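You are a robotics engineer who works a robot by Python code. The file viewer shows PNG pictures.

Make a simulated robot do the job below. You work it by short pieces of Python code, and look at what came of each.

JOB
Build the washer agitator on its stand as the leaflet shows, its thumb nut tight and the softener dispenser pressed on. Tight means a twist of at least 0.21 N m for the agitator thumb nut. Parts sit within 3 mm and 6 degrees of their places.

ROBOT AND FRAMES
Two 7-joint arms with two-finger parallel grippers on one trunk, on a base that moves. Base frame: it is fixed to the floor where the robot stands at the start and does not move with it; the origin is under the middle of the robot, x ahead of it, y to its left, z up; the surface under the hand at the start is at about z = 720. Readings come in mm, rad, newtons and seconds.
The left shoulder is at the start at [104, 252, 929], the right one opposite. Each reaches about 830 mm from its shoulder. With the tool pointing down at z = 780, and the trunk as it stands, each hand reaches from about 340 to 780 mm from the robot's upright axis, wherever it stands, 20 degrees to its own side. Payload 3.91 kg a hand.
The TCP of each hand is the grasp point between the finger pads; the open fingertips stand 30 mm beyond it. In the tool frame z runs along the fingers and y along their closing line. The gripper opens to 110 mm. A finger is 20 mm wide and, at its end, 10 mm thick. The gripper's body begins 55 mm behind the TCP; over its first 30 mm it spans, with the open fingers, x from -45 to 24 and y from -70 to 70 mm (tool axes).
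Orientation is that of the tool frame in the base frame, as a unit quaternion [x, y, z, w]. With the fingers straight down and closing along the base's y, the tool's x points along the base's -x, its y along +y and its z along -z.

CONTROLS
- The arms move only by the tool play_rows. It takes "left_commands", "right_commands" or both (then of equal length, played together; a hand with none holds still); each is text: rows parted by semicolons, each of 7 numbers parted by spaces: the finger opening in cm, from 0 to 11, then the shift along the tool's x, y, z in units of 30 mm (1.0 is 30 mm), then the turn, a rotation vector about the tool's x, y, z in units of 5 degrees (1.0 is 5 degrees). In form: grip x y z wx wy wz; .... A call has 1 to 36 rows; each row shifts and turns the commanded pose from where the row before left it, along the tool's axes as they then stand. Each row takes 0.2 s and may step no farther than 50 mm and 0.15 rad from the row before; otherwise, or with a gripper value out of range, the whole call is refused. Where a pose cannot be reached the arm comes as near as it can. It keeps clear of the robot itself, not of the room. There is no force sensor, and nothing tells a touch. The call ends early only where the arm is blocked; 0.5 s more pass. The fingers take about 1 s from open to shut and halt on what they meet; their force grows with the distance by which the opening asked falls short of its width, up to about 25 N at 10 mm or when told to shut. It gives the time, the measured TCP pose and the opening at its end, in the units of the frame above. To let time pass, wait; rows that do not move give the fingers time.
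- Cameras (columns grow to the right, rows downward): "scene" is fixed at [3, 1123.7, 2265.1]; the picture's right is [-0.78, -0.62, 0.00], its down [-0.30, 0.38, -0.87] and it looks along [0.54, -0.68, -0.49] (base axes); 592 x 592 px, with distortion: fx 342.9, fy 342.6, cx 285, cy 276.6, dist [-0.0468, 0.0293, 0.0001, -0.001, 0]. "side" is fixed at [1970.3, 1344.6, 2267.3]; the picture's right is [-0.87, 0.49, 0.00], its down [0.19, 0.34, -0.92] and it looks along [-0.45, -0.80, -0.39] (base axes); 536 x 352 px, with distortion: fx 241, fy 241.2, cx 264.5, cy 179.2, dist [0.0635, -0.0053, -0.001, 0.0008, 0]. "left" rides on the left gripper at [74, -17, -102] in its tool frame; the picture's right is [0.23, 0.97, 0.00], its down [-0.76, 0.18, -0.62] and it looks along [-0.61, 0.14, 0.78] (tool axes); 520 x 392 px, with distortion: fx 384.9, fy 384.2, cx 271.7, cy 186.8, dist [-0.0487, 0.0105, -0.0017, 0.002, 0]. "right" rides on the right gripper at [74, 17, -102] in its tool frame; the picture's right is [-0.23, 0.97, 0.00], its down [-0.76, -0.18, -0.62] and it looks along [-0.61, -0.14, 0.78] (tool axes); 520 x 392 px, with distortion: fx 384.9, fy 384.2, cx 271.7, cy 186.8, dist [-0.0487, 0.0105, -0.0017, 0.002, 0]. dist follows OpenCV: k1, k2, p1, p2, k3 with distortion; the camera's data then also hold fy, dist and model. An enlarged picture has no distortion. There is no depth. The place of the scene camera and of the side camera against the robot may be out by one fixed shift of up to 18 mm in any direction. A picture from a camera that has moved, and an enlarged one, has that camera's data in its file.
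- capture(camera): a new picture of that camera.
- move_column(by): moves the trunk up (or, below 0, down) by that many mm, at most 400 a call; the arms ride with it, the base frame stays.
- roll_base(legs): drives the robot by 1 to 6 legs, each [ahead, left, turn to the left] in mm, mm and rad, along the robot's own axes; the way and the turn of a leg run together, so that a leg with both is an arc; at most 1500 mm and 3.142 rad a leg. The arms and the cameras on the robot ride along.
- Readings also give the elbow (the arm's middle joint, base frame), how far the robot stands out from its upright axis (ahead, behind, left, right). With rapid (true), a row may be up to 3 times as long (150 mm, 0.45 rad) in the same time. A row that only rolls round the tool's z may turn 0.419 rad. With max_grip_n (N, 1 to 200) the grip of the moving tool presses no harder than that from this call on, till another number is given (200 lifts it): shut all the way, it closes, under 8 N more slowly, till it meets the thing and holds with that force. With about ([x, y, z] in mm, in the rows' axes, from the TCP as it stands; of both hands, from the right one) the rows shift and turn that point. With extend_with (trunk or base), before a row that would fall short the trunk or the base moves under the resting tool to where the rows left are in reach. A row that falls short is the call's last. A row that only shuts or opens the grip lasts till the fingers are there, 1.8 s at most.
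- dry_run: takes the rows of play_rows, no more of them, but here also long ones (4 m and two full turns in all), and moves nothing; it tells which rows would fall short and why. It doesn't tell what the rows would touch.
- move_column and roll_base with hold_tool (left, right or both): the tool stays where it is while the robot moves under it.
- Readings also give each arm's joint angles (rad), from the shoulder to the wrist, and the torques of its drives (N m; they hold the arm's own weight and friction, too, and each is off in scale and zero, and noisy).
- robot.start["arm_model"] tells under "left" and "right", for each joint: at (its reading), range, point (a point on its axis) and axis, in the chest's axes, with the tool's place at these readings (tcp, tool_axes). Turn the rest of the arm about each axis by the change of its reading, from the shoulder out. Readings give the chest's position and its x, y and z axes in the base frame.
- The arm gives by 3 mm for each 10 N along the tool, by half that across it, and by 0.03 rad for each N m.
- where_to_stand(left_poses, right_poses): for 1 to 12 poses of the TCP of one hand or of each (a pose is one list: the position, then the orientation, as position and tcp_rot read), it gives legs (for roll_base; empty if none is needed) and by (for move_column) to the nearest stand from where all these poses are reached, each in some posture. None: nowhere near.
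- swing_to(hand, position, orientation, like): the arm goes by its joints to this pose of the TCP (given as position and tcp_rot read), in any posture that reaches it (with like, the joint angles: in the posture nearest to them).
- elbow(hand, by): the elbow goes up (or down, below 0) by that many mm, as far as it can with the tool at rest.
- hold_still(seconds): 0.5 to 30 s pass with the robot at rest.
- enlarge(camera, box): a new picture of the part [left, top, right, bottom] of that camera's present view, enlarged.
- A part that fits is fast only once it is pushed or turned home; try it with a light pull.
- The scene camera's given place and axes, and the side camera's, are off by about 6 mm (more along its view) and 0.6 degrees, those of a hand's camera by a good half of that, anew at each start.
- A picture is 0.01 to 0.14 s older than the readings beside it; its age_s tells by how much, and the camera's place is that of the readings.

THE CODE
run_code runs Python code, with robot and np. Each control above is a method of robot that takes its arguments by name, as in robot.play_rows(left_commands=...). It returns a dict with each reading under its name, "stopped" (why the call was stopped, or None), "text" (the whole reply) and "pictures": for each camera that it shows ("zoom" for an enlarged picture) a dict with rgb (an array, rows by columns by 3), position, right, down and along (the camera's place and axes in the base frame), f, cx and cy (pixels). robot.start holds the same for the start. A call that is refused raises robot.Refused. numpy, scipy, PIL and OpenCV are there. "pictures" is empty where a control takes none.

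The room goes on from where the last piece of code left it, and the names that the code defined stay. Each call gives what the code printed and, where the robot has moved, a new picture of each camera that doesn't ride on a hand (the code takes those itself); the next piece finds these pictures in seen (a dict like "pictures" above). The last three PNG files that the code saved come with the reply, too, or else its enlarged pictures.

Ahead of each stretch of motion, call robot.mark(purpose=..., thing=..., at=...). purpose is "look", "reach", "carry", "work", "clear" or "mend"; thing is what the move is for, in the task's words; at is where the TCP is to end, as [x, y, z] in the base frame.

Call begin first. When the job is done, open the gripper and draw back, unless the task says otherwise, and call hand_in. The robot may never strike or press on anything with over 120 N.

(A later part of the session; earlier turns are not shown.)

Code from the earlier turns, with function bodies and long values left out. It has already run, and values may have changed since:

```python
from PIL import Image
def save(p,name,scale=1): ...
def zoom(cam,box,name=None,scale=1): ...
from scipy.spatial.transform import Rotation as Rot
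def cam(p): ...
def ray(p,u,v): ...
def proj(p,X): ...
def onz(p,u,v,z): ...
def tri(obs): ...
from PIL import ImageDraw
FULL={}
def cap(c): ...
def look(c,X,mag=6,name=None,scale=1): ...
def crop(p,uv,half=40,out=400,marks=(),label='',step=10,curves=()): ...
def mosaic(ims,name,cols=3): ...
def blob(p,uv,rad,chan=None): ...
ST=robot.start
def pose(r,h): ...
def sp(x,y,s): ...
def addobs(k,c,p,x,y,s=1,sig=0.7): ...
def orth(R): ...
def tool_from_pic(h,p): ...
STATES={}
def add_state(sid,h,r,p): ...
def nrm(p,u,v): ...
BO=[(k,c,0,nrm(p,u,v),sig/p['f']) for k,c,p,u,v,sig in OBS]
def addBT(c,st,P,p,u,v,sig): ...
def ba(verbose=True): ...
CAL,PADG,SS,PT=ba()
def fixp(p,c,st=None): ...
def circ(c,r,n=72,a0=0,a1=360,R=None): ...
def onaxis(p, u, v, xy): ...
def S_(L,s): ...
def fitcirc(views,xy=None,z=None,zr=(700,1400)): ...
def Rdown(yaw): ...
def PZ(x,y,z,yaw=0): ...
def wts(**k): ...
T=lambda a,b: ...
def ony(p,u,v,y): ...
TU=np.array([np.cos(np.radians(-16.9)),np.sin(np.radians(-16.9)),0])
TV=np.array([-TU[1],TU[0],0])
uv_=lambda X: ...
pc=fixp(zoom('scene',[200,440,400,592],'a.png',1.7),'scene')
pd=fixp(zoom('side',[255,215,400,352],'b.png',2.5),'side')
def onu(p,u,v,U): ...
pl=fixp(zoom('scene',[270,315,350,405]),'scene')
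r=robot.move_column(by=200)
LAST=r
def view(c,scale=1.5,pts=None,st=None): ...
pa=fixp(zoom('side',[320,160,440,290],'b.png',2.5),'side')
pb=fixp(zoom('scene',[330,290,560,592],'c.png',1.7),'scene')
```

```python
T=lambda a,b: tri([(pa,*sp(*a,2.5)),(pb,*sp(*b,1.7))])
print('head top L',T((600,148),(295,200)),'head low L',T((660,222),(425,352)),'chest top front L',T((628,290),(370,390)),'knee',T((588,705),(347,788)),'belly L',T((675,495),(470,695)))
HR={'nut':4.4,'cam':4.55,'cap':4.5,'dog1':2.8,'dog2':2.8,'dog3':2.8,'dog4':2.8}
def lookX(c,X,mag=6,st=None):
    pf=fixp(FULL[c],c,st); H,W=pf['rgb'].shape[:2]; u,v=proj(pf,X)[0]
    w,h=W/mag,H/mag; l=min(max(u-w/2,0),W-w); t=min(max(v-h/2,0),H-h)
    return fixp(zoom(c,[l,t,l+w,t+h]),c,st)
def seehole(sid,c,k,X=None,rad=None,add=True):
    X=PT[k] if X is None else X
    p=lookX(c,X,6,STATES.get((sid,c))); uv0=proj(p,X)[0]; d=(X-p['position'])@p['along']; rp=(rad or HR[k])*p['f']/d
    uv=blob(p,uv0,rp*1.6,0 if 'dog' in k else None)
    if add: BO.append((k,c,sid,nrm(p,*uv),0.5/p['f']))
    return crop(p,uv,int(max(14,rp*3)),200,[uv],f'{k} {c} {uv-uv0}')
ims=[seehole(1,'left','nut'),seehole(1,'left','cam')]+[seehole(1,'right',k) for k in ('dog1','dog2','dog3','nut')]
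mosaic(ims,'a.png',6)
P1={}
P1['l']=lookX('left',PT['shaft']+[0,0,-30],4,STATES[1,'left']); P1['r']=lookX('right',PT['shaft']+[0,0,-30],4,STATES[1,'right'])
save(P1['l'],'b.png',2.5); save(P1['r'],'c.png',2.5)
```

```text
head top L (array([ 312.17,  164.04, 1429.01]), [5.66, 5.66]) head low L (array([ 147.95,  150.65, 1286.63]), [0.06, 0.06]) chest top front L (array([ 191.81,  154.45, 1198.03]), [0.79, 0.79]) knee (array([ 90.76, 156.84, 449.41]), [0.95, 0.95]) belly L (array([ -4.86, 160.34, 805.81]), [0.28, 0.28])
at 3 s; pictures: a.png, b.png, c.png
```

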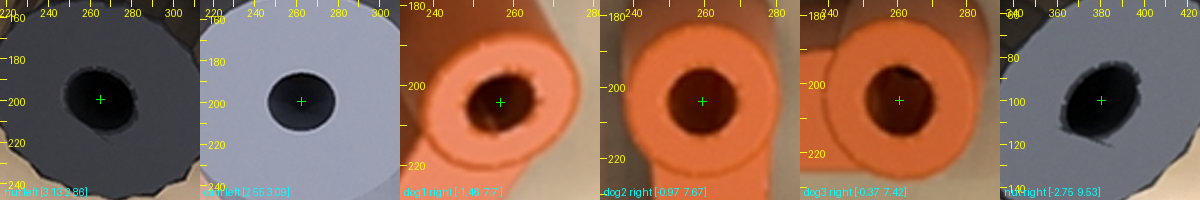

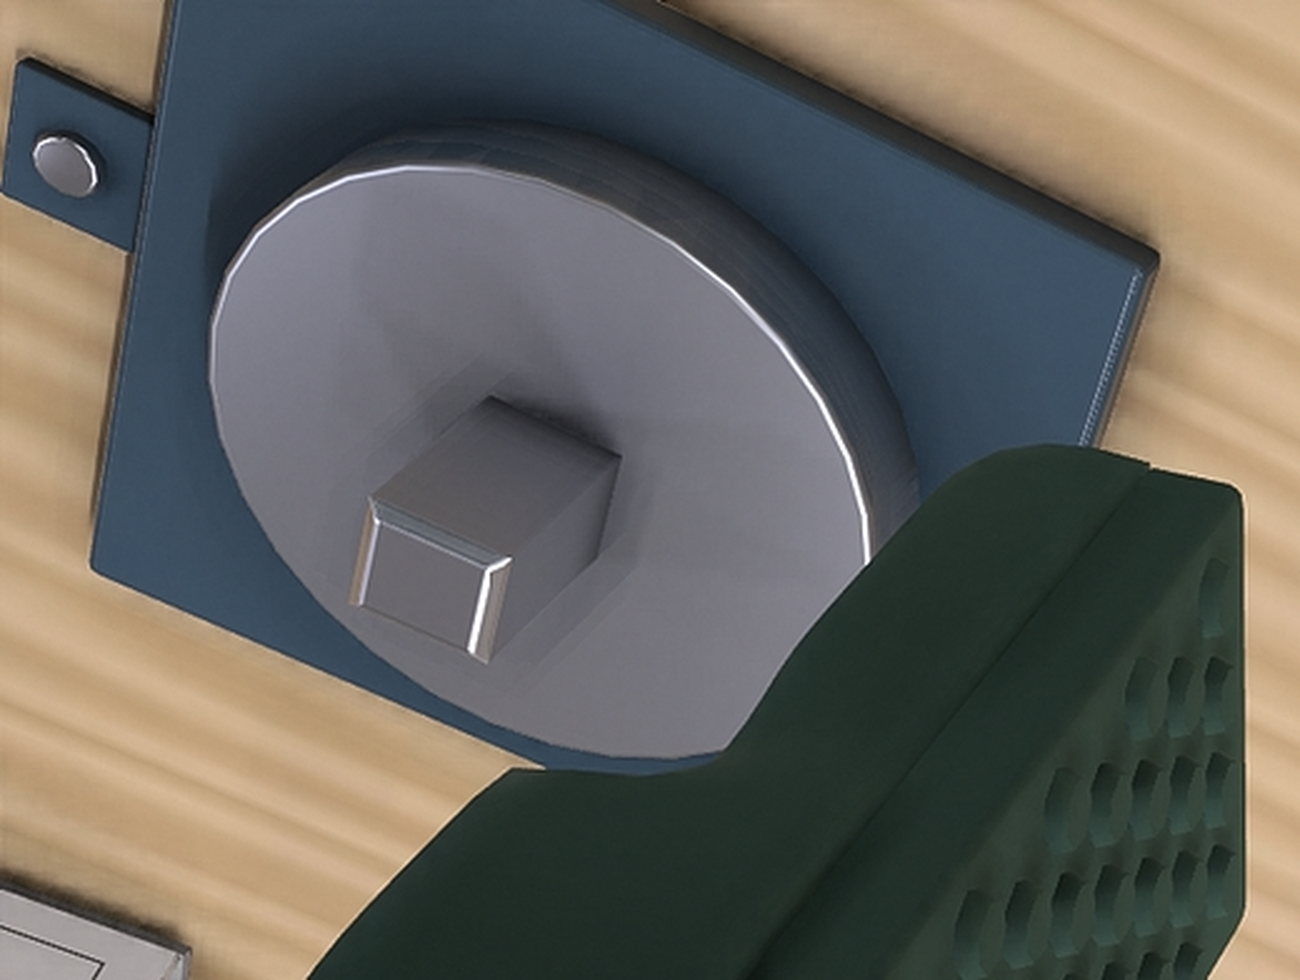

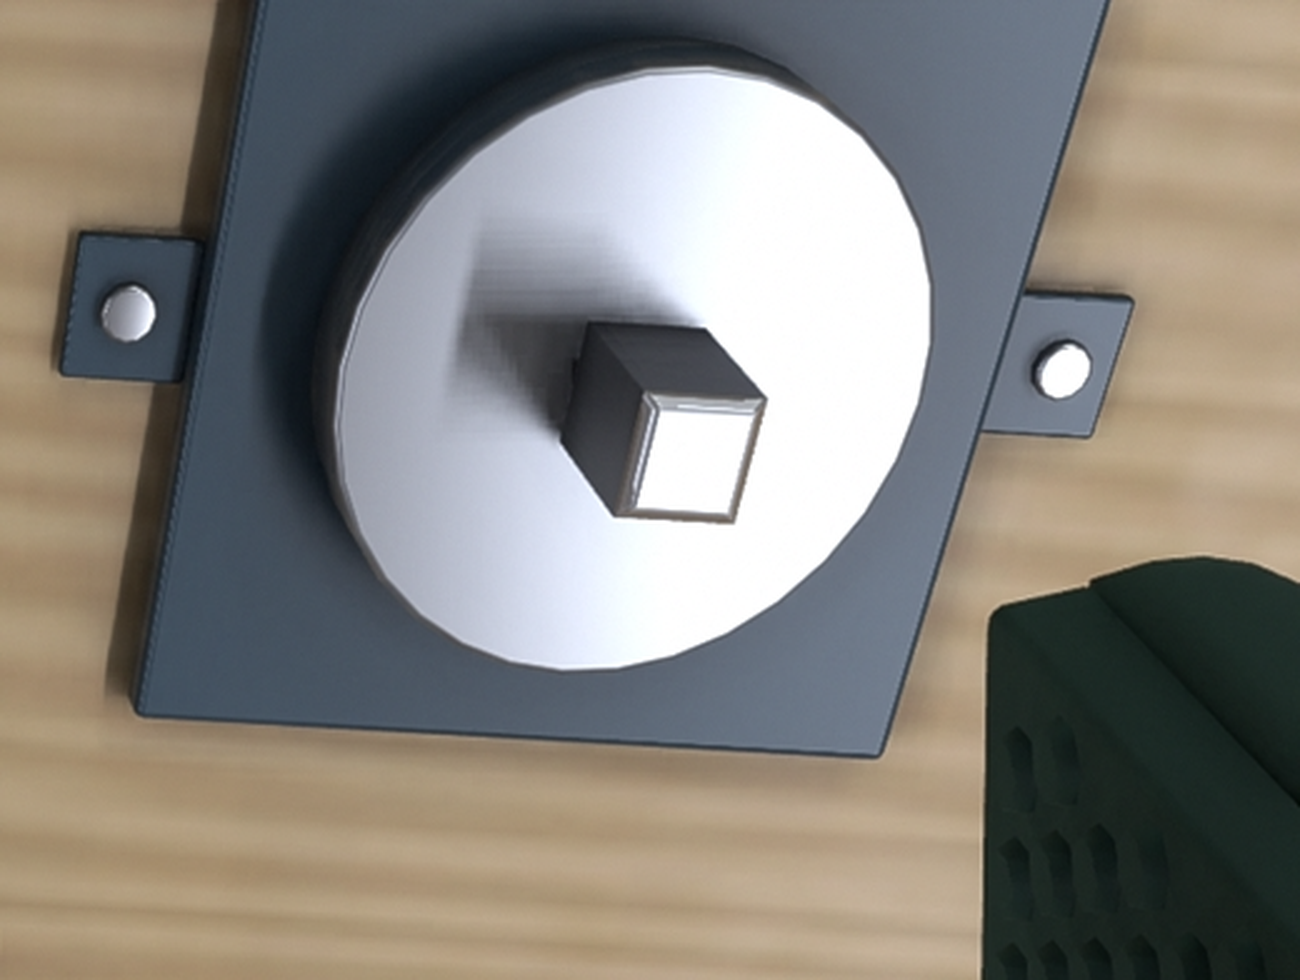

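```python
def addB(k,c,sid,p,x,y,s=1,sig=1.0): BO.append((k,c,sid,nrm(p,*sp(x,y,s)),sig/p['f']))
for k,xy in {'S1':(64,165),'B':(1159,264),'C':(92,568),'shaft':(424,586)}.items(): addB(k,'left',1,P1['l'],*xy,2.5,1.0)
for k,xy in {'S1':(129,313),'S2':(1064,371),'C':(139,716),'D':(881,757),'shaft':(696,461)}.items(): addB(k,'right',1,P1['r'],*xy,2.5,1.0)
CAL,PADG,SS,PT=ba()
pl_=fixp(P1['l'],'left',SS[1,'left']); pr_=fixp(P1['r'],'right',SS[1,'right'])
for a,b in [((491,397),(588,323)),((620,457),(705,329)),((370,498),(646,391)),((512,558),(767,397)),((487,663),(734,524)),((350,602),(614,516))]:
    print(tri([(pl_,*sp(*a,2.5)),(pr_,*sp(*b,2.5))]))
# ---- arm model
AM=ST['arm_model']
def fk(h,q,frames=False):
    m=AM[h]; T=np.eye(4); Js=[]
    for i in range(7):
        a=np.array(m['axis'][i]); a=a/np.linalg.norm(a); p=np.array(m['point'][i])
        Js.append((T[:3,:3]@p+T[:3,3],T[:3,:3]@a))
        R=Rot.from_rotvec(a*(q[i]-m['at'][i])).as_matrix(); M=np.eye(4); M[:3,:3]=R; M[:3,3]=p-R@p; T=T@M
    t=T[:3,:3]@np.array(m['tcp'])+T[:3,3]; R=T[:3,:3]@orth(np.array(m['tool_axes']).T)
    return (t,R,Js) if frames else (t,R)
def chest(r): return np.array(r['chest position']),orth(np.array(r['chest axes']).T)
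for h in ['left','right']:
    c,Rc=chest(LAST); t,R=fk(h,LAST[h+'_joint angles']); print(h,c+Rc@t,LAST[h+'_position'],SS[1,h][0])
```

```text
cost 23.997362123845964 n 85 shift [ 4.    5.56 -4.45] pad [ 9.62  0.43 29.66]
scene [ 0.6   2.37 -0.66 -1.38 -1.63  0.93] sd [4.23 3.78 3.87 2.27 1.84 1.33]
side [ 0.92 -0.25 -1.02  3.64 -1.12 -1.04] sd [4.46 3.75 3.9  1.37 1.63 2.39]
left [ 3.62  1.24 -0.01 -2.83 -1.51  0.97] sd [0.6  0.4  0.89 2.5  2.12 1.29]
right [-5.71 -3.41  1.59 -1.74  2.62 -3.26] sd [0.5  0.36 0.87 2.05 1.95 1.24]
(0, 'left') [-0.11  0.48  0.17  0.18 -0.02  0.2 ]
(0, 'right') [ 0.55 -0.2   0.21 -0.07 -0.45 -0.65]
(1, 'left') [-0.07 -0.4   0.01 -0.25  0.14  0.02]
(1, 'right') [-0.39  0.07 -0.36  0.07  0.62  0.48]
A [579.79  99.12 726.45] [1.15 0.92 1.87]
B [619.27 232.29 726.34] [1.17 0.94 1.88]
C [712.53  59.23 726.58] [1.26 0.96 1.88]
D [752.4  191.95 726.37] [1.35 0.9  1.88]
S1 [642.2   66.73 724.41] [1.16 0.91 1.91]
S2 [689.14 223.81 725.43] [1.28 0.86 1.97]
cam [681.26 509.88 741.38] [1.3  1.03 1.77]
cap [502.13 -44.92 732.29] [1.02 1.15 1.98]
dog1 [861.87 172.83 734.3 ] [1.49 0.92 1.88]
dog2 [672.99 -38.01 734.29] [1.15 0.99 1.88]
dog3 [ 604.28 -109.    734.3 ] [1.07 1.12 1.89]
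dog4 [ 430.8  -131.34  734.3 ] [1.01 1.24 1.89]
nut [675.22 321.39 732.64] [1.22 0.82 1.82]
shaft [665.9  145.59 787.86] [1.12 0.8  1.72]
stud0 [ 952.08  425.69 1060.69] [1.72 1.29 1.48]
v1 [934.94 535.79 727.06] [1.89 1.41 2.23]
v2 [1060.81  443.8   727.55] [2.08 1.45 2.32]
v3 [840.55 410.59 727.42] [1.73 1.34 2.34]
v4 [967.1  315.18 725.33] [1.89 1.4  2.34]
big [('B', 'side', 0, array([1.4, 2.1])), ('B', 'left', 1, array([-3.7,  1.5]))]
(array([654.06, 138.73, 748.03]), [0.11, 0.11])
(array([659.41, 157.55, 748.62]), [0.15, 0.15])
(array([653.55, 138.85, 786.71]), [0.22, 0.22])
(array([659.23, 157.69, 785.93]), [0.19, 0.19])
(array([678.3 , 151.92, 786.07]), [0.03, 0.03])
(array([672.5 , 133.07, 785.98]), [0.04, 0.04])
left [ 436.01  431.2  1193.88] [436.4, 431.8, 1193.4] [ 436.56  431.16 1192.95]
right [ 498.85  -15.08 1294.45] [499.1, -14.6, 1293.9] [ 499.44  -14.43 1293.47]
at 3 s; pictures: none, as the robot has not moved
```

```python
def _rv(a,th):
    K=np.array([[0,-a[2],a[1]],[a[2],0,-a[0]],[-a[1],a[0],0]]); return np.eye(3)+np.sin(th)*K+(1-np.cos(th))*K@K
_A={h:(np.array([np.array(a)/np.linalg.norm(a) for a in AM[h]['axis']]),np.array(AM[h]['point']),np.array(AM[h]['at']),np.array(AM[h]['tcp']),orth(np.array(AM[h]['tool_axes']).T),np.array(AM[h]['range'])) for h in AM}
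def fk(h,q,frames=False):
    A,P,at,tcp,Ra,rg=_A[h]; R=np.eye(3); t=np.zeros(3); Js=[]
    for i in range(7):
        Js.append((R@P[i]+t,R@A[i])); Ri=_rv(A[i],q[i]-at[i]); t=t+R@(P[i]-Ri@P[i]); R=R@Ri
    return (R@tcp+t,R@Ra,Js) if frames else (R@tcp+t,R@Ra)
def ik(h,t,R,q0,it=80,cen=0.15):
    rg=_A[h][5]; q=np.array(q0,float); mid=rg.mean(1); half=(rg[:,1]-rg[:,0])/2
    for k in range(it):
        tt,RR,Js=fk(h,q,True); e=np.r_[(t-tt)/300,Rot.from_matrix(R@RR.T).as_rotvec()]
        J=np.array([np.r_[np.cross(a,tt-p)/300,a] for p,a in Js]).T
        Ji=J.T@np.linalg.inv(J@J.T+1e-4*np.eye(6)); s=(q-mid)/half
        g=-cen*s**7*(k<it-10); dq=Ji@e+(np.eye(7)-Ji@J)@g
        dq*=min(1,0.4/(np.abs(dq).max()+1e-9)); q=np.clip(q+dq,rg[:,0],rg[:,1])
    tt,RR,Js=fk(h,q,True); err=np.linalg.norm(t-tt)+300*Rot.from_matrix(R@RR.T).magnitude()
    return q,err,np.minimum(q-rg[:,0],rg[:,1]-q).min(),Js[3][0]
def Rtool(yaw,tilt=0):
    # tilt>0: fingers lean forward (away from the camera side)
    return (Rdown(yaw)*Rot.from_euler('y',-tilt,degrees=True)).as_matrix()
print(Rtool(0,25)[:,2])
c0,Rc0=chest(LAST)
def standpose(u,v,hd):
    Rz=Rot.from_euler('z',hd,degrees=True).as_matrix(); return u*TU+v*TV+Rz@np.array([c0[0],0,c0[2]]),Rz@Rc0,Rz
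qn={'left':np.array([0.5,1.5,0.3,1.5,1.8,-1.4,0.3]),'right':np.array([0.5,1.5,-0.3,1.5,-1.8,-1.4,-0.3])}
qn['left']=np.array(LAST['left_joint angles'])
print(np.array(AM['left']['axis']),np.array(AM['right']['axis']))
for sg in [(1,1,1,1,1,1,1),(1,1,-1,1,-1,1,-1),(1,1,1,1,1,-1,1),(1,1,-1,1,-1,-1,-1)]:
    t,R=fk('right',qn['left']*sg); print(sg,t,R.ravel())
print(fk('left',qn['left']))
```

```text
[ 0.42  0.   -0.91]
[[ 0.   -1.    0.  ]
 [ 0.86  0.    0.5 ]
 [ 0.25 -0.87 -0.42]
 [ 0.83  0.41 -0.37]
 [-0.53  0.42 -0.74]
 [-0.33 -0.9  -0.27]
 [-0.64 -0.    0.77]] [[ 0.   -1.    0.  ]
 [ 0.98  0.   -0.2 ]
 [ 0.2  -0.09  0.98]
 [-0.97 -0.11  0.19]
 [ 0.02  0.82  0.57]
 [-0.7   0.41 -0.58]
 [ 0.64  0.   -0.77]]
(1, 1, 1, 1, 1, 1, 1) [ 313.69 -430.75  235.18] [-0.88  0.    0.47  0.    1.   -0.   -0.47 -0.   -0.88]
(1, 1, -1, 1, -1, 1, -1) [ 320.39 -452.    208.37] [-0.96 -0.23  0.17  0.23 -0.27  0.93 -0.17  0.93  0.31]
(1, 1, 1, 1, 1, -1, 1) [  95.49 -447.37  541.52] [ 0.54 -0.5  -0.68  0.62  0.78 -0.09  0.58 -0.37  0.73]
(1, 1, -1, 1, -1, -1, -1) [ 205.25 -793.38   99.15] [ 0.81  0.39 -0.43 -0.25 -0.44 -0.86 -0.53  0.81 -0.26]
(array([313.67, 430.8 , 235.19]), array([[-0.88, -0.  ,  0.47],
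       [-0.  ,  1.  ,  0.  ],
       [-0.47,  0.  , -0.88]]))
at 3 s; pictures: none, as the robot has not moved
```

```python
qn['right']=qn['left'].copy()
SX=np.array([666.0,145.4])
keys=[('left','base',(951.5,425.5,1013),0),('left','stand',(*SX,1045),0),('left','aug',(975,103,880),25),('left','aug hi',(*SX,1260),25),('left','aug lo',(*SX,1056),25),('left','cam',(681,510,760),0),('left','dog1',(862,173,755),0),('left','nut',(675,321,752),0),('left','top',(*SX,1085),0),
('right','dog2',(673,-38,755),0),('right','dog3',(604,-109,755),0),('right','dog4',(431,-131,755),0),('right','cap',(502,-45,754),0),('right','disp',(516,-232,835),0),('right','top',(*SX,1085),0),('right','disp hi',(*SX,1220),0)]
def table(u,v,hd):
    c,Rc,Rz=standpose(u,v,hd); print('stand',u,v,hd,'xy',(u*TU+v*TV)[:2])
    for h,n,X,tl in keys:
        q=qn[h]; out=[]
        q,e,m,el=ik(h,Rc.T@(np.array(X)-c),Rc.T@Rtool(hd if tl==0 else -45,tl),q,120)
        print(h,n,'rel',(Rz.T@(np.array(X)-(u*TU+v*TV))).round(),'err %.1f margin %.2f'%(e,m),q,'elbow',(Rz.T@(c+Rc@el-(u*TU+v*TV))).round())
table(167,407,-27)
table(165,340,-17)
```

```text
stand 167 407 -27 xy [278.1  340.88]
left base rel [ 562.  381. 1013.] err 0.0 margin 0.29 [-0.53  2.27  0.95  1.46  1.94 -1.44  0.45] elbow [ 274.  490. 1232.]
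left stand rel [ 434.    2. 1045.] err 203.9 margin 0.00 [-0.75  2.57  1.52  1.82  1.9  -1.54  1.52] elbow [ 346.  408. 1220.]
left aug rel [729. 104. 880.] err 263.2 margin 0.00 [-1.13  2.57  1.41  1.09  1.39 -1.01  0.55] elbow [ 361.  408. 1106.]
left aug hi rel [ 434.    2. 1260.] err 182.1 margin 0.00 [-0.25  2.57  1.55  1.7   2.   -1.5   1.1 ] elbow [ 266.  408. 1341.]
left aug lo rel [ 434.    2. 1056.] err 153.3 margin 0.00 [-0.68  2.57  1.52  2.09  1.5  -1.4   1.45] elbow [ 339.  408. 1237.]
left cam rel [282. 334. 760.] err 0.0 margin 0.11 [-0.62  2.07  0.24  2.4   0.95 -0.82  1.43] elbow [ 227.  541. 1172.]
left dog1 rel [596. 116. 755.] err 232.8 margin 0.00 [-1.15  2.57  1.23  1.24  1.58 -1.16  0.94] elbow [ 359.  410. 1093.]
left nut rel [363. 162. 752.] err 0.0 margin 0.01 [-1.04  2.56  0.87  2.15  1.2  -1.    1.66] elbow [ 357.  416. 1118.]
left top rel [ 434.    2. 1085.] err 206.8 margin 0.00 [-0.66  2.57  1.53  1.77  1.99 -1.57  1.48] elbow [ 336.  408. 1244.]
right dog2 rel [ 524. -158.  755.] err 63.7 margin 0.00 [-1.15  2.57  1.14  1.56  1.5  -1.1   1.09] elbow [ 359. -410. 1091.]
right dog3 rel [ 495. -253.  755.] err 0.0 margin 0.09 [-0.96  2.48  0.82  1.72  1.58 -0.89  1.01] elbow [ 343. -439. 1138.]
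right dog4 rel [ 350. -351.  755.] err 0.0 margin 0.33 [-0.65  2.14  0.34  2.18  1.22 -0.75  1.18] elbow [ 248. -527. 1177.]
right cap rel [ 375. -242.  754.] err 0.0 margin 0.17 [-0.89  2.39  0.68  2.15  1.23 -0.87  1.46] elbow [ 322. -465. 1151.]
right disp rel [ 472. -402.  835.] err 0.0 margin 0.43 [-0.57  2.14  0.55  1.81  1.74 -0.97  0.61] elbow [ 246. -525. 1196.]
right top rel [ 434.    2. 1085.] err 213.7 margin 0.00 [-0.66  2.57  1.53  1.76  1.98 -1.57  1.49] elbow [ 336. -408. 1244.]
right disp hi rel [ 434.    2. 1220.] err 250.0 margin 0.00 [-0.41  2.57  1.55  1.52  2.23 -1.72  1.34] elbow [ 297. -408. 1308.]
stand 165 340 -17 xy [256.71 277.35]
left base rel [ 621.  345. 1013.] err 0.0 margin 0.10 [-0.71  2.46  1.12  1.16  1.92 -1.51  0.41] elbow [ 328.  440. 1213.]
left stand rel [ 430.   -7. 1045.] err 217.0 margin 0.00 [-0.75  2.57  1.53  1.82  1.9  -1.53  1.54] elbow [ 346.  408. 1220.]
left aug rel [738.  43. 880.] err 358.6 margin 0.00 [-1.15  2.57  1.45  1.05  1.41 -1.02  0.42] elbow [ 361.  408. 1101.]
left aug hi rel [ 430.   -7. 1260.] err 175.5 margin 0.00 [-0.26  2.57  1.56  1.71  2.03 -1.44  0.93] elbow [ 268.  408. 1340.]
left aug lo rel [ 430.   -7. 1056.] err 144.8 margin 0.00 [-0.69  2.57  1.52  2.09  1.52 -1.32  1.28] elbow [ 339.  408. 1237.]
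left cam rel [338. 347. 760.] err 0.0 margin 0.28 [-0.63  2.12  0.33  2.23  1.18 -0.77  1.23] elbow [ 242.  531. 1178.]
left dog1 rel [609.  77. 755.] err 308.1 margin 0.00 [-1.15  2.57  1.26  1.19  1.57 -1.18  0.98] elbow [ 360.  409. 1094.]
left nut rel [387. 164. 752.] err 0.0 margin 0.00 [-1.03  2.56  0.89  2.07  1.26 -0.99  1.57] elbow [ 358.  415. 1119.]
left top rel [ 430.   -7. 1085.] err 219.4 margin 0.00 [-0.66  2.57  1.54  1.77  1.99 -1.56  1.51] elbow [ 336.  408. 1244.]
right dog2 rel [ 490. -180.  755.] err 12.5 margin 0.00 [-1.07  2.57  1.    1.71  1.49 -1.01  1.17] elbow [ 359. -412. 1110.]
right dog3 rel [ 445. -268.  755.] err 0.0 margin 0.16 [-0.89  2.4   0.71  1.91  1.46 -0.84  1.15] elbow [ 325. -462. 1152.]
right dog4 rel [ 286. -340.  755.] err 0.0 margin 0.14 [-0.62  2.07  0.23  2.37  0.96 -0.8   1.4 ] elbow [ 227. -541. 1171.]
right cap rel [ 329. -237.  754.] err 0.0 margin 0.19 [-0.9   2.38  0.63  2.29  1.07 -0.9   1.64] elbow [ 320. -469. 1147.]
right disp rel [ 397. -411.  835.] err 0.0 margin 0.45 [-0.33  1.96  0.32  2.07  1.57 -0.98  0.72] elbow [ 185. -556. 1197.]
right top rel [ 430.   -7. 1085.] err 196.7 margin 0.00 [-0.65  2.57  1.53  1.79  1.99 -1.56  1.49] elbow [ 335. -408. 1246.]
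right disp hi rel [ 430.   -7. 1220.] err 233.3 margin 0.00 [-0.4   2.57  1.55  1.54  2.23 -1.72  1.34] elbow [ 296. -408. 1310.]
at 3 s; pictures: none, as the robot has not moved
```

```python
seeds=[np.array(s) for s in [(2.4,0.6,-1.4,1.5,-1.2,1.6,-1.8),(2.4,0.6,-1.4,1.5,1.9,-1.6,1.2),(1.5,0.5,-0.8,1.6,-0.5,1.5,-1.5),(1.5,0.5,-0.8,1.6,2.4,-1.5,1.0),(0.24,2.2,0.5,1.6,2.2,-1.7,0.34),(0.24,2.2,0.5,1.6,-0.9,1.7,-2.5)]]
def table(u,v,hd,keys=keys):
    c,Rc,Rz=standpose(u,v,hd); print('stand',u,v,hd,'xy',(u*TU+v*TV)[:2])
    for h,n,X,tl in keys:
        print(h,n,'rel',(Rz.T@(np.array(X)-(u*TU+v*TV))).round())
        for s in (seeds[0],seeds[1]):
            q,e,m,el=ik(h,Rc.T@(np.array(X)-c),Rc.T@Rtool(hd if tl==0 else -45,tl),s,120)
            print('    err %.1f margin %.2f'%(e,m),q,'elbow',(Rz.T@(c+Rc@el-(u*TU+v*TV))).round())
table(167,407,-27)
```

```text
stand 167 407 -27 xy [278.1  340.88]
left base rel [ 562.  381. 1013.]
    err 0.0 margin 0.34 [ 2.29  0.94 -1.68  1.46 -1.44  1.66 -2.63] elbow [ 280.  504. 1171.]
    err 0.0 margin 0.35 [ 2.3   0.94 -1.69  1.46  1.7  -1.66  0.51] elbow [ 280.  504. 1172.]
left stand rel [ 434.    2. 1045.]
    err 0.0 margin 0.46 [ 2.4   0.25 -1.63  1.74 -1.24  1.54 -1.66] elbow [ 377.  305. 1233.]
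    err 0.0 margin 0.44 [ 2.38  0.25 -1.6   1.74  1.88 -1.57  1.49] elbow [ 380.  306. 1226.]
left aug rel [729. 104. 880.]
    err 0.0 margin 0.28 [ 1.99  0.22 -1.7   0.89 -1.71  1.01 -2.72] elbow [ 397.  296. 1098.]
    err 0.0 margin 0.62 [ 1.88  0.22 -1.43  0.89  1.21 -1.13  0.39] elbow [ 393.  295. 1069.]
left aug hi rel [ 434.    2. 1260.]
    err 0.0 margin 0.28 [ 2.67  0.27 -1.32  1.64 -1.33  1.72 -2.  ] elbow [ 330.  313. 1319.]
    err 0.0 margin 0.27 [ 2.67  0.27 -1.31  1.64  1.8  -1.73  1.15] elbow [ 332.  312. 1317.]
left aug lo rel [ 434.    2. 1056.]
    err 0.0 margin 0.46 [ 2.39  0.34 -1.55  2.05 -1.67  1.47 -1.72] elbow [ 373.  335. 1228.]
    err 0.0 margin 0.46 [ 2.37  0.34 -1.54  2.05  1.46 -1.49  1.42] elbow [ 374.  335. 1223.]
left cam rel [282. 334. 760.]
    err 0.0 margin 0.11 [ 1.37  1.4  -1.55  2.4  -2.16  1.23 -2.04] elbow [ 132.  575. 1070.]
    err 0.0 margin 0.11 [ 1.33  1.4  -1.51  2.4   0.98 -1.23  1.1 ] elbow [ 131.  575. 1068.]
left dog1 rel [596. 116. 755.]
    err 0.0 margin 0.69 [ 1.8   0.29 -1.7   1.11 -1.71  1.28 -2.28] elbow [ 382.  318. 1036.]
    err 0.0 margin 0.66 [ 1.74  0.29 -1.58  1.11  1.34 -1.34  0.85] elbow [ 377.  319. 1021.]
left nut rel [363. 162. 752.]
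    err 0.0 margin 0.37 [ 1.68  0.75 -1.77  2.15 -2.06  1.36 -1.66] elbow [ 310.  456. 1020.]
    err 0.0 margin 0.37 [ 1.61  0.75 -1.69  2.15  1.06 -1.41  1.45] elbow [ 302.  458. 1007.]
left top rel [ 434.    2. 1085.]
    err 0.0 margin 0.41 [ 2.47  0.24 -1.6   1.69 -1.17  1.6  -1.69] elbow [ 369.  303. 1255.]
    err 0.0 margin 0.38 [ 2.44  0.24 -1.56  1.69  1.95 -1.62  1.46] elbow [ 372.  303. 1248.]
right dog2 rel [ 524. -158.  755.]
    err 0.0 margin 0.72 [ 1.79  0.54 -1.72  1.55 -1.81  1.28 -2.09] elbow [ 354. -399. 1039.]
    err 0.0 margin 0.66 [ 1.72  0.55 -1.62  1.55  1.28 -1.34  1.04] elbow [ 348. -400. 1022.]
right dog3 rel [ 495. -253.  755.]
    err 0.0 margin 0.74 [ 1.75  0.82 -1.69  1.72 -1.84  1.27 -2.18] elbow [ 304. -474. 1045.]
    err 0.0 margin 0.68 [ 1.67  0.82 -1.58  1.72  1.26 -1.32  0.94] elbow [ 297. -475. 1029.]
right dog4 rel [ 350. -351.  755.]
    err 0.0 margin 0.33 [ 1.51  1.31 -1.59  2.18 -2.02  1.21 -2.19] elbow [ 164. -566. 1064.]
    err 0.0 margin 0.33 [ 1.44  1.31 -1.51  2.18  1.12 -1.23  0.94] elbow [ 161. -566. 1059.]
right cap rel [ 375. -242.  754.]
    err 0.0 margin 0.36 [ 1.63  0.98 -1.69  2.15 -2.04  1.32 -1.9 ] elbow [ 255. -512. 1034.]
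    err 0.0 margin 0.36 [ 1.56  0.99 -1.6   2.15  1.08 -1.36  1.23] elbow [ 249. -513. 1023.]
right disp rel [ 472. -402.  835.]
    err 0.0 margin 0.48 [ 1.85  1.2  -1.6   1.81 -1.7   1.36 -2.52] elbow [ 210. -552. 1092.]
    err 0.0 margin 0.62 [ 1.78  1.2  -1.53  1.81  1.42 -1.39  0.61] elbow [ 209. -552. 1085.]
right top rel [ 434.    2. 1085.]
    err 0.0 margin 0.41 [ 2.47  0.23 -1.6   1.68 -1.17  1.6  -1.69] elbow [ 370. -299. 1255.]
    err 0.0 margin 0.38 [ 2.44  0.23 -1.56  1.68  1.95 -1.62  1.46] elbow [ 373. -299. 1248.]
right disp hi rel [ 434.    2. 1220.]
    err 0.0 margin 0.20 [ 2.69  0.16 -1.53  1.39 -0.97  1.81 -1.83] elbow [ 334. -276. 1322.]
    err 0.0 margin 0.17 [ 2.66  0.16 -1.48  1.39  2.14 -1.84  1.33] elbow [ 340. -276. 1314.]
at 3 s; pictures: none, as the robot has not moved
```

```python
def zr(c,ctr,name,mag=6,scale=2.5,rot=True):
    H,W=FULL[c]['rgb'].shape[:2]; w,h=W/mag,H/mag
    p=zoom(c,[ctr[0]-w/2,ctr[1]-h/2,ctr[0]+w/2,ctr[1]+h/2])
    im=Image.fromarray(p['rgb'].astype(np.uint8)); im=im.resize((int(im.width*scale),int(im.height*scale)),Image.LANCZOS)
    if rot: im=im.rotate(180)
    im.save(name); return p
LF={}
LF[4]=zr('right',(172,208),'a.png'); LF[6]=zr('right',(300,137),'b.png'); LF[2]=zr('right',(300,205),'c.png')
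```

```text
at 3 s; pictures: a.png, b.png, c.png
```

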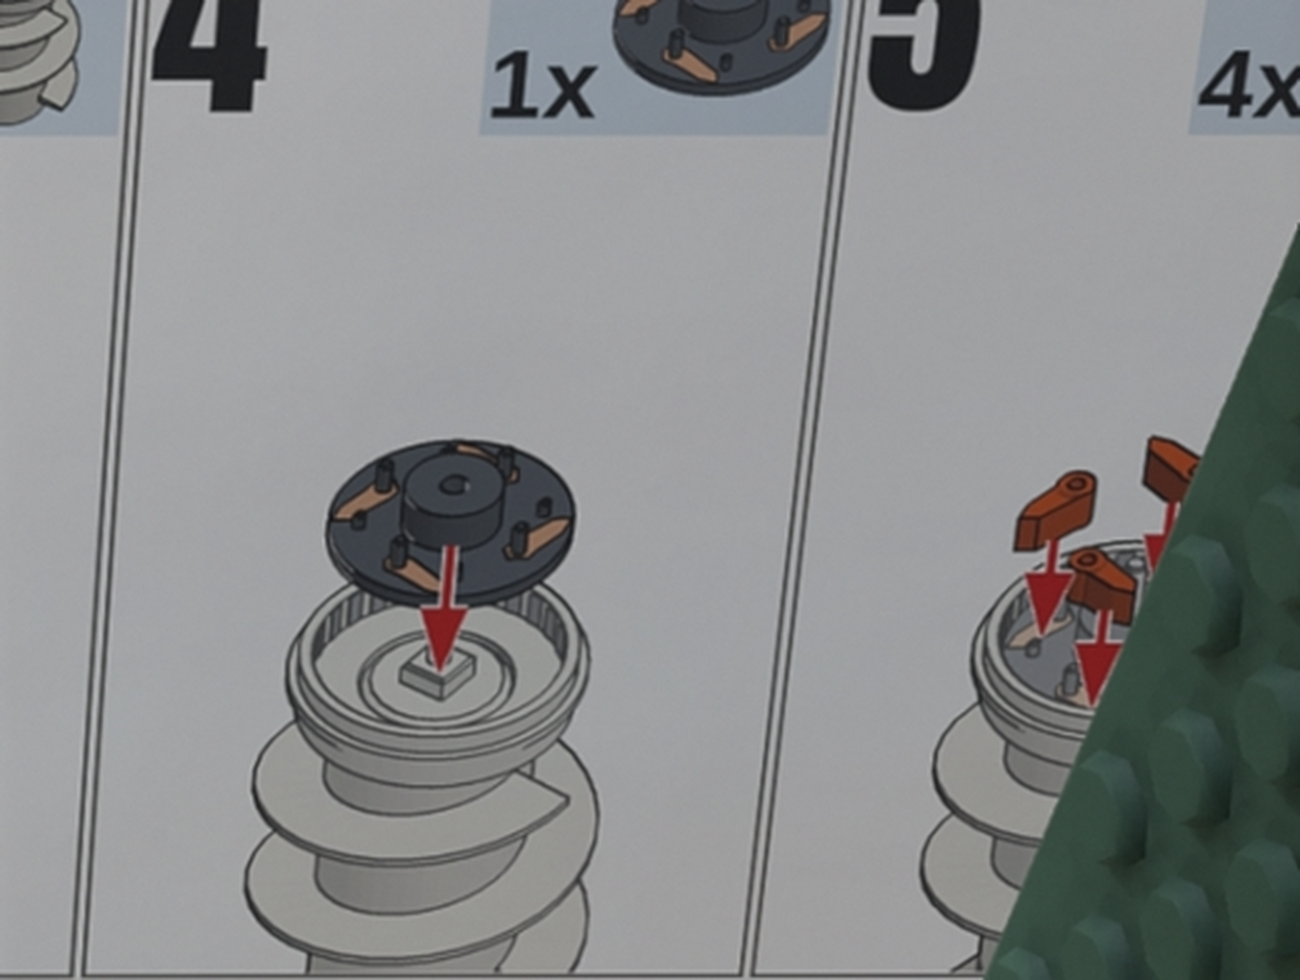

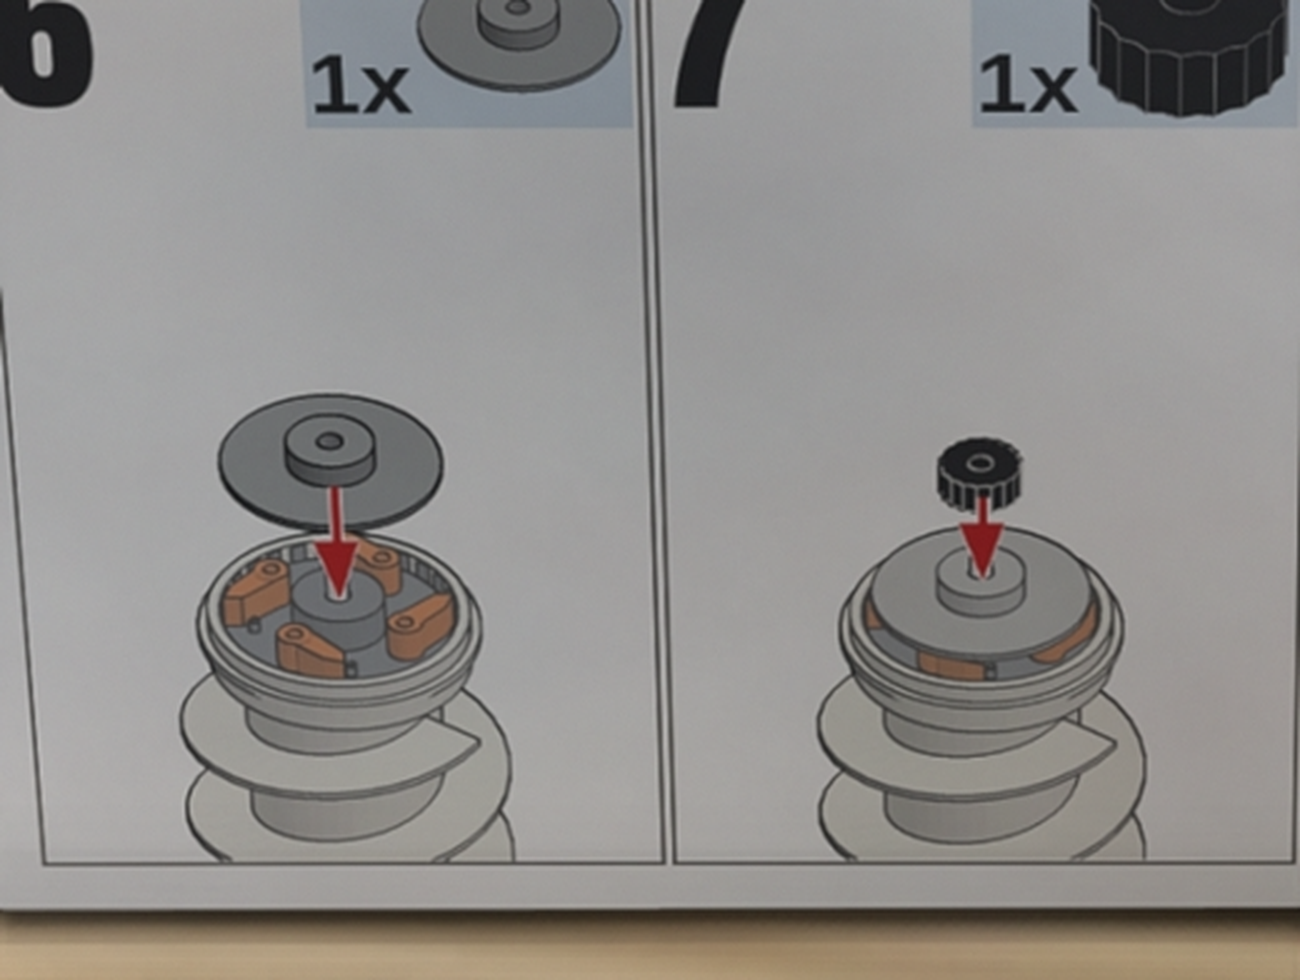

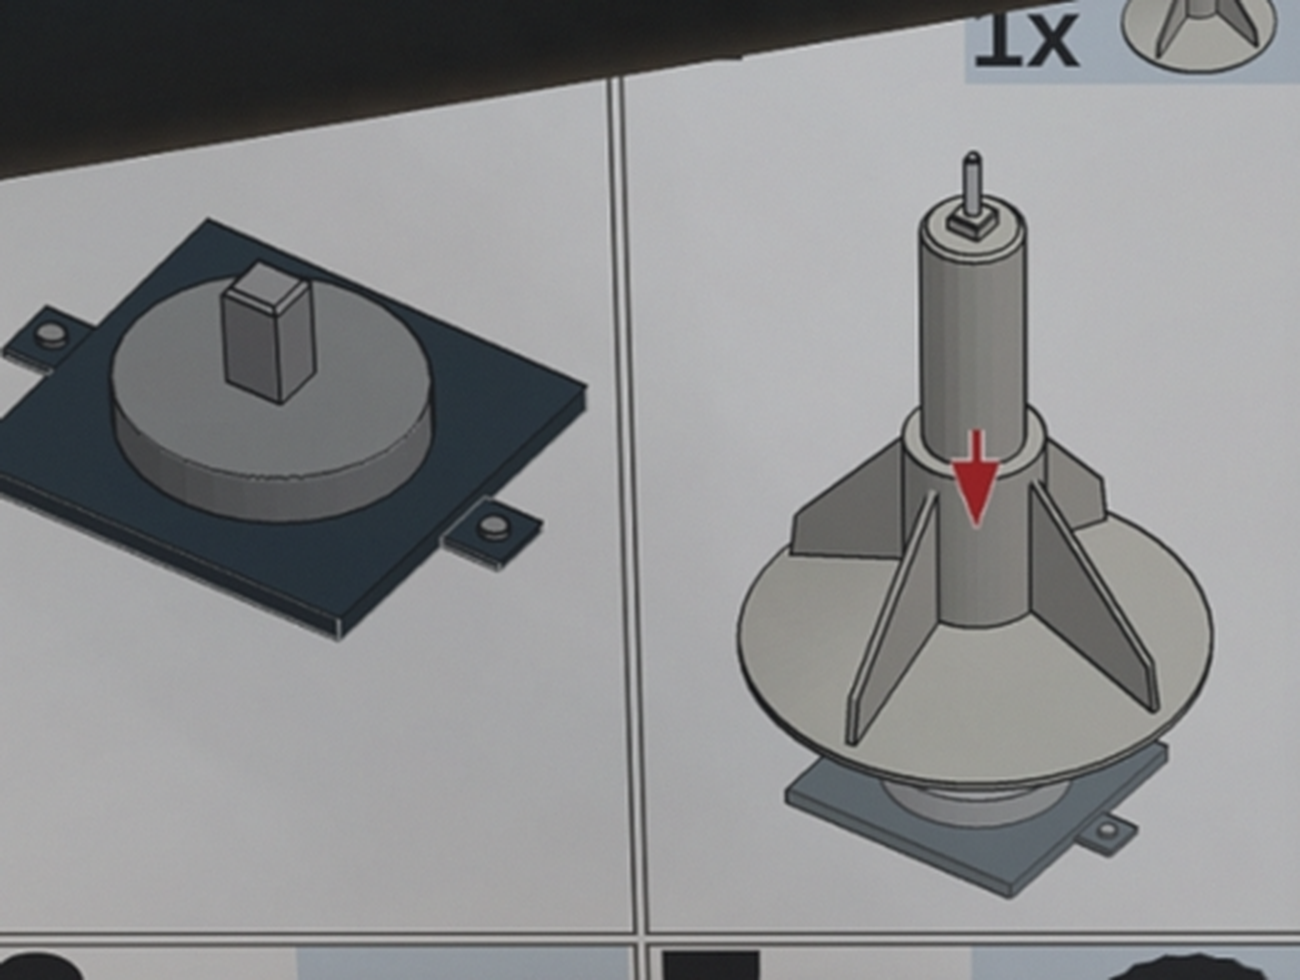

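```python
r=robot.roll_base(legs=[[192.5,400.2,-0.471]]); print(r['text']); LAST=r
```

```text
clock: 7.4
left_position: [863.6, 529.1, 1195.3]
left_tcp_rot: [0.232, 0.973, 0.0, 0.002]
left_gripper_width: 110.0
left_joint angles: [0.244, 2.22, 0.508, 1.616, 2.213, -1.709, 0.34]
left_joint torques: [12.37, 8.68, 5.54, -2.22, -0.05, 0.16, -0.13]
left_elbow: [640.1, 732.4, 1324.4]
right_position: [717.3, 103.8, 1296.0]
right_tcp_rot: [0.234, 0.972, 0.0, 0.0]
right_gripper_width: 110.0
right_joint angles: [2.763, -0.007, -1.592, 0.817, -1.0, 2.016, -2.192]
right_joint torques: [15.3, 3.02, 3.33, -2.8, -0.01, 0.07, 0.02]
right_elbow: [467.4, 1.6, 1340.9]
trunk travel left (down, up): [-388.0, 127.0]
robot x, y, heading: [283.5, 343.0, -0.468]
stands out: [551.0, 295.0, 586.0, 307.0]
chest position: [323.9, 321.6, 1133.5]
chest axes: [[0.7872, -0.4013, -0.4684], [0.454, 0.891, -0.0003], [0.4174, -0.2124, 0.8835]]
at 7 s; pictures: scene, side
```

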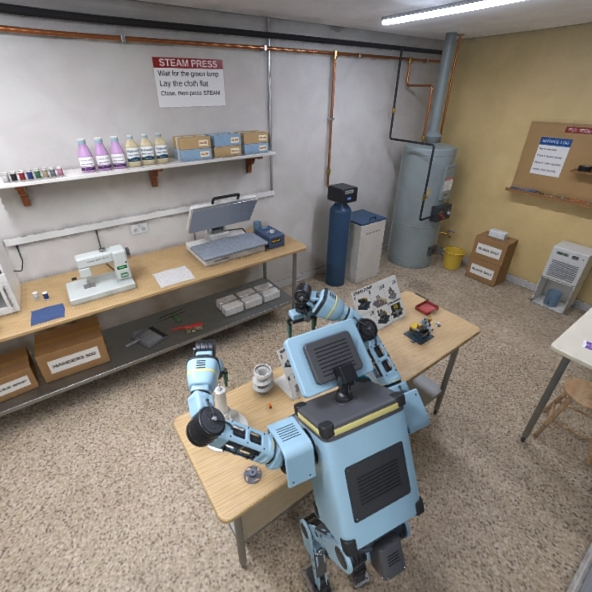

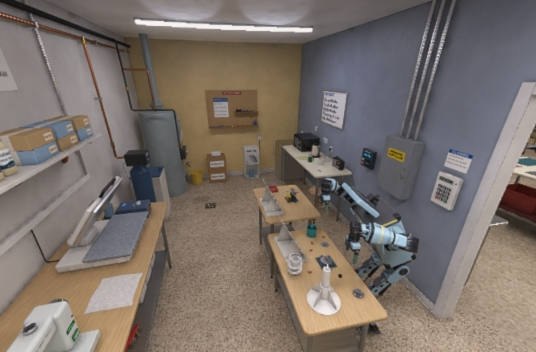

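```python
def snap(sid,r=None):
    r=r or LAST
    for c in ['scene','side','left','right']: cap(c)
    for h in ['left','right']: add_state(sid,h,r,FULL[h])
snap(2)
mosaic([view('left',1.5,PT),view('right',1.5,PT)],'a.png',2)
view('scene',2,{'top':[666,145,1060],'st':[666,145,750]}).crop((300,560,900,1100)).save('b.png')
zoom('side',[270,170,430,340],'c.png',2.5)
```

```text
at 7 s; pictures: a.png, b.png, c.png
```

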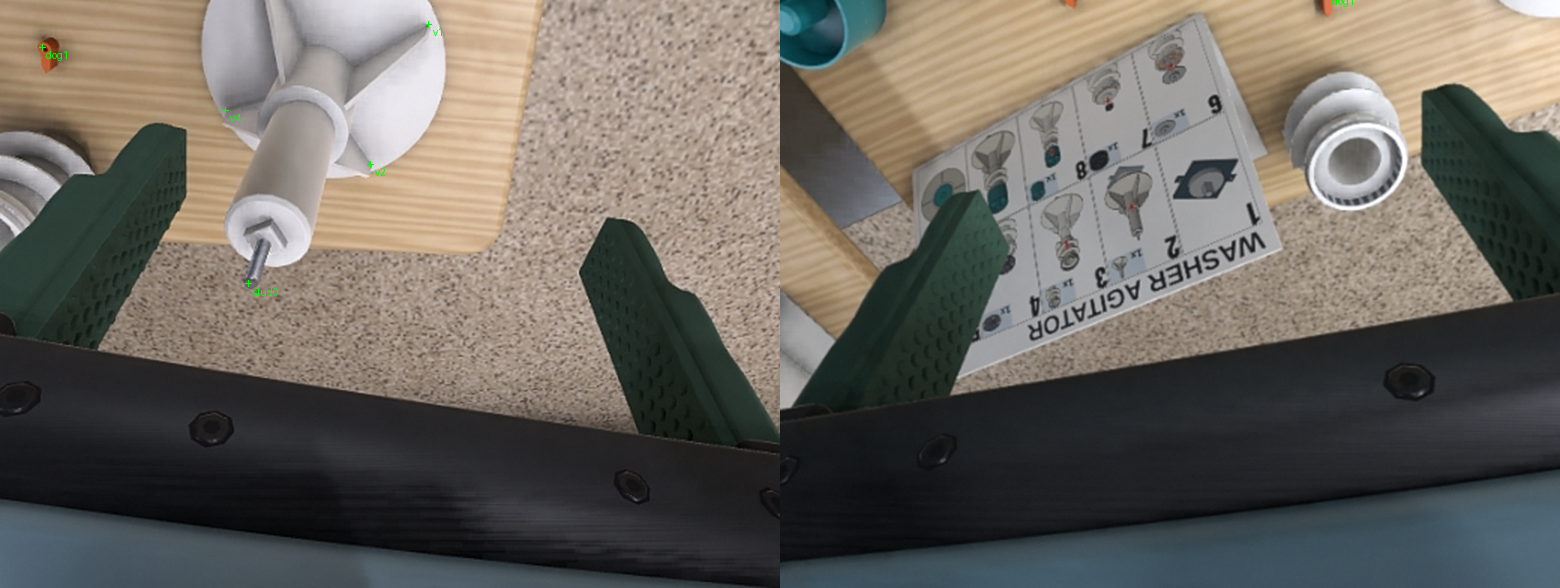

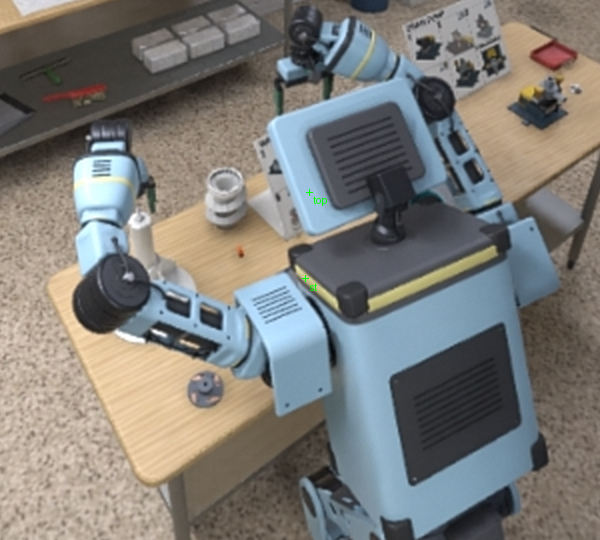

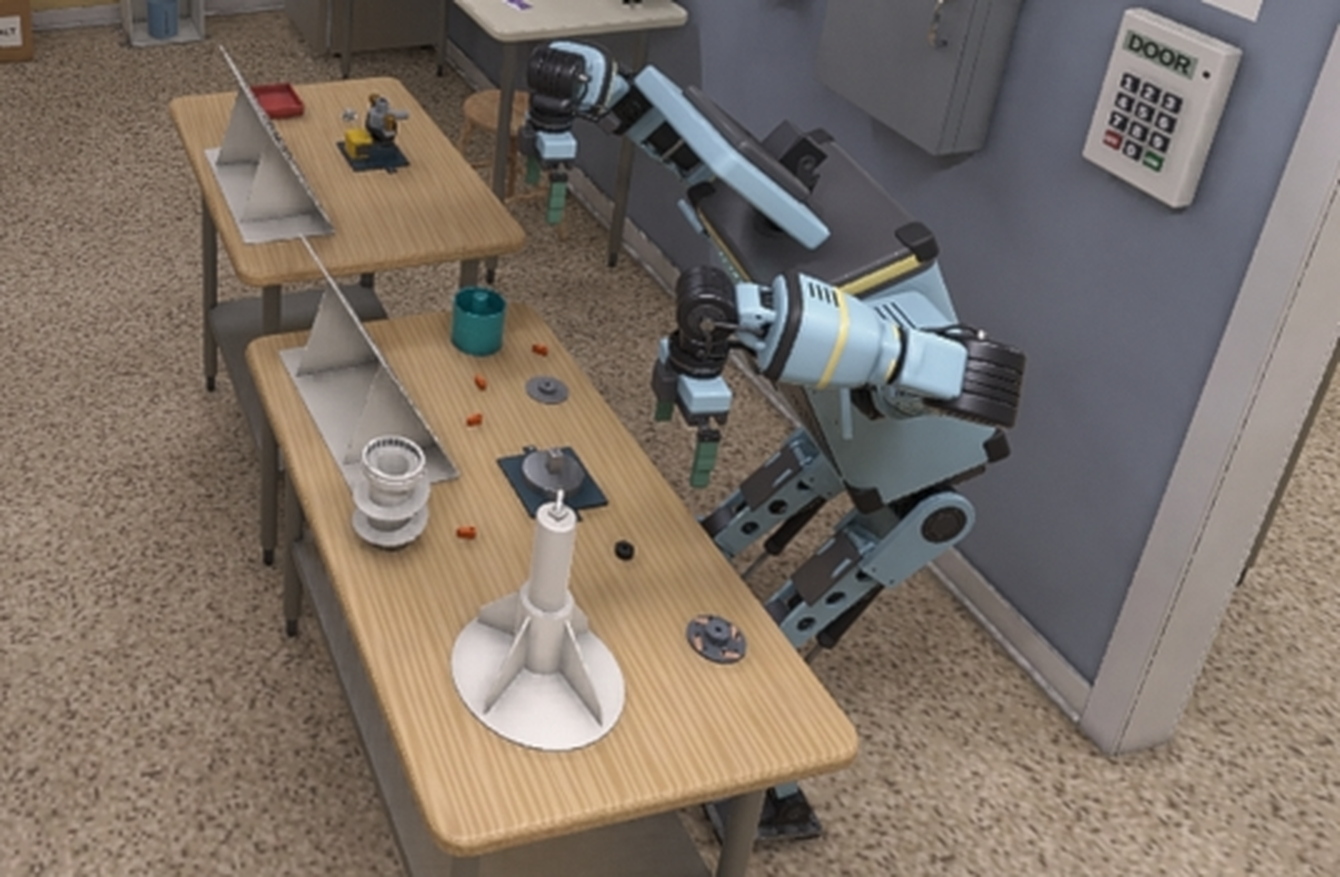

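```python
P2={}
P2['post']=lookX('left',np.array([951.5,425.5,1030]),4,STATES[2,'left']); save(P2['post'],'a.png',2.5)
P2['aug']=lookX('right',np.array([975,103,830]),3.6,STATES[2,'right']); save(P2['aug'],'b.png',2.5)
P2['vanes']=fixp(zoom('left',[130,0,300,128]),'left',STATES[2,'left']); save(P2['vanes'],'c.png',2.5)
im=seehole(2,'left','dog1')
```

```text
at 7 s; pictures: a.png, b.png, c.png
```

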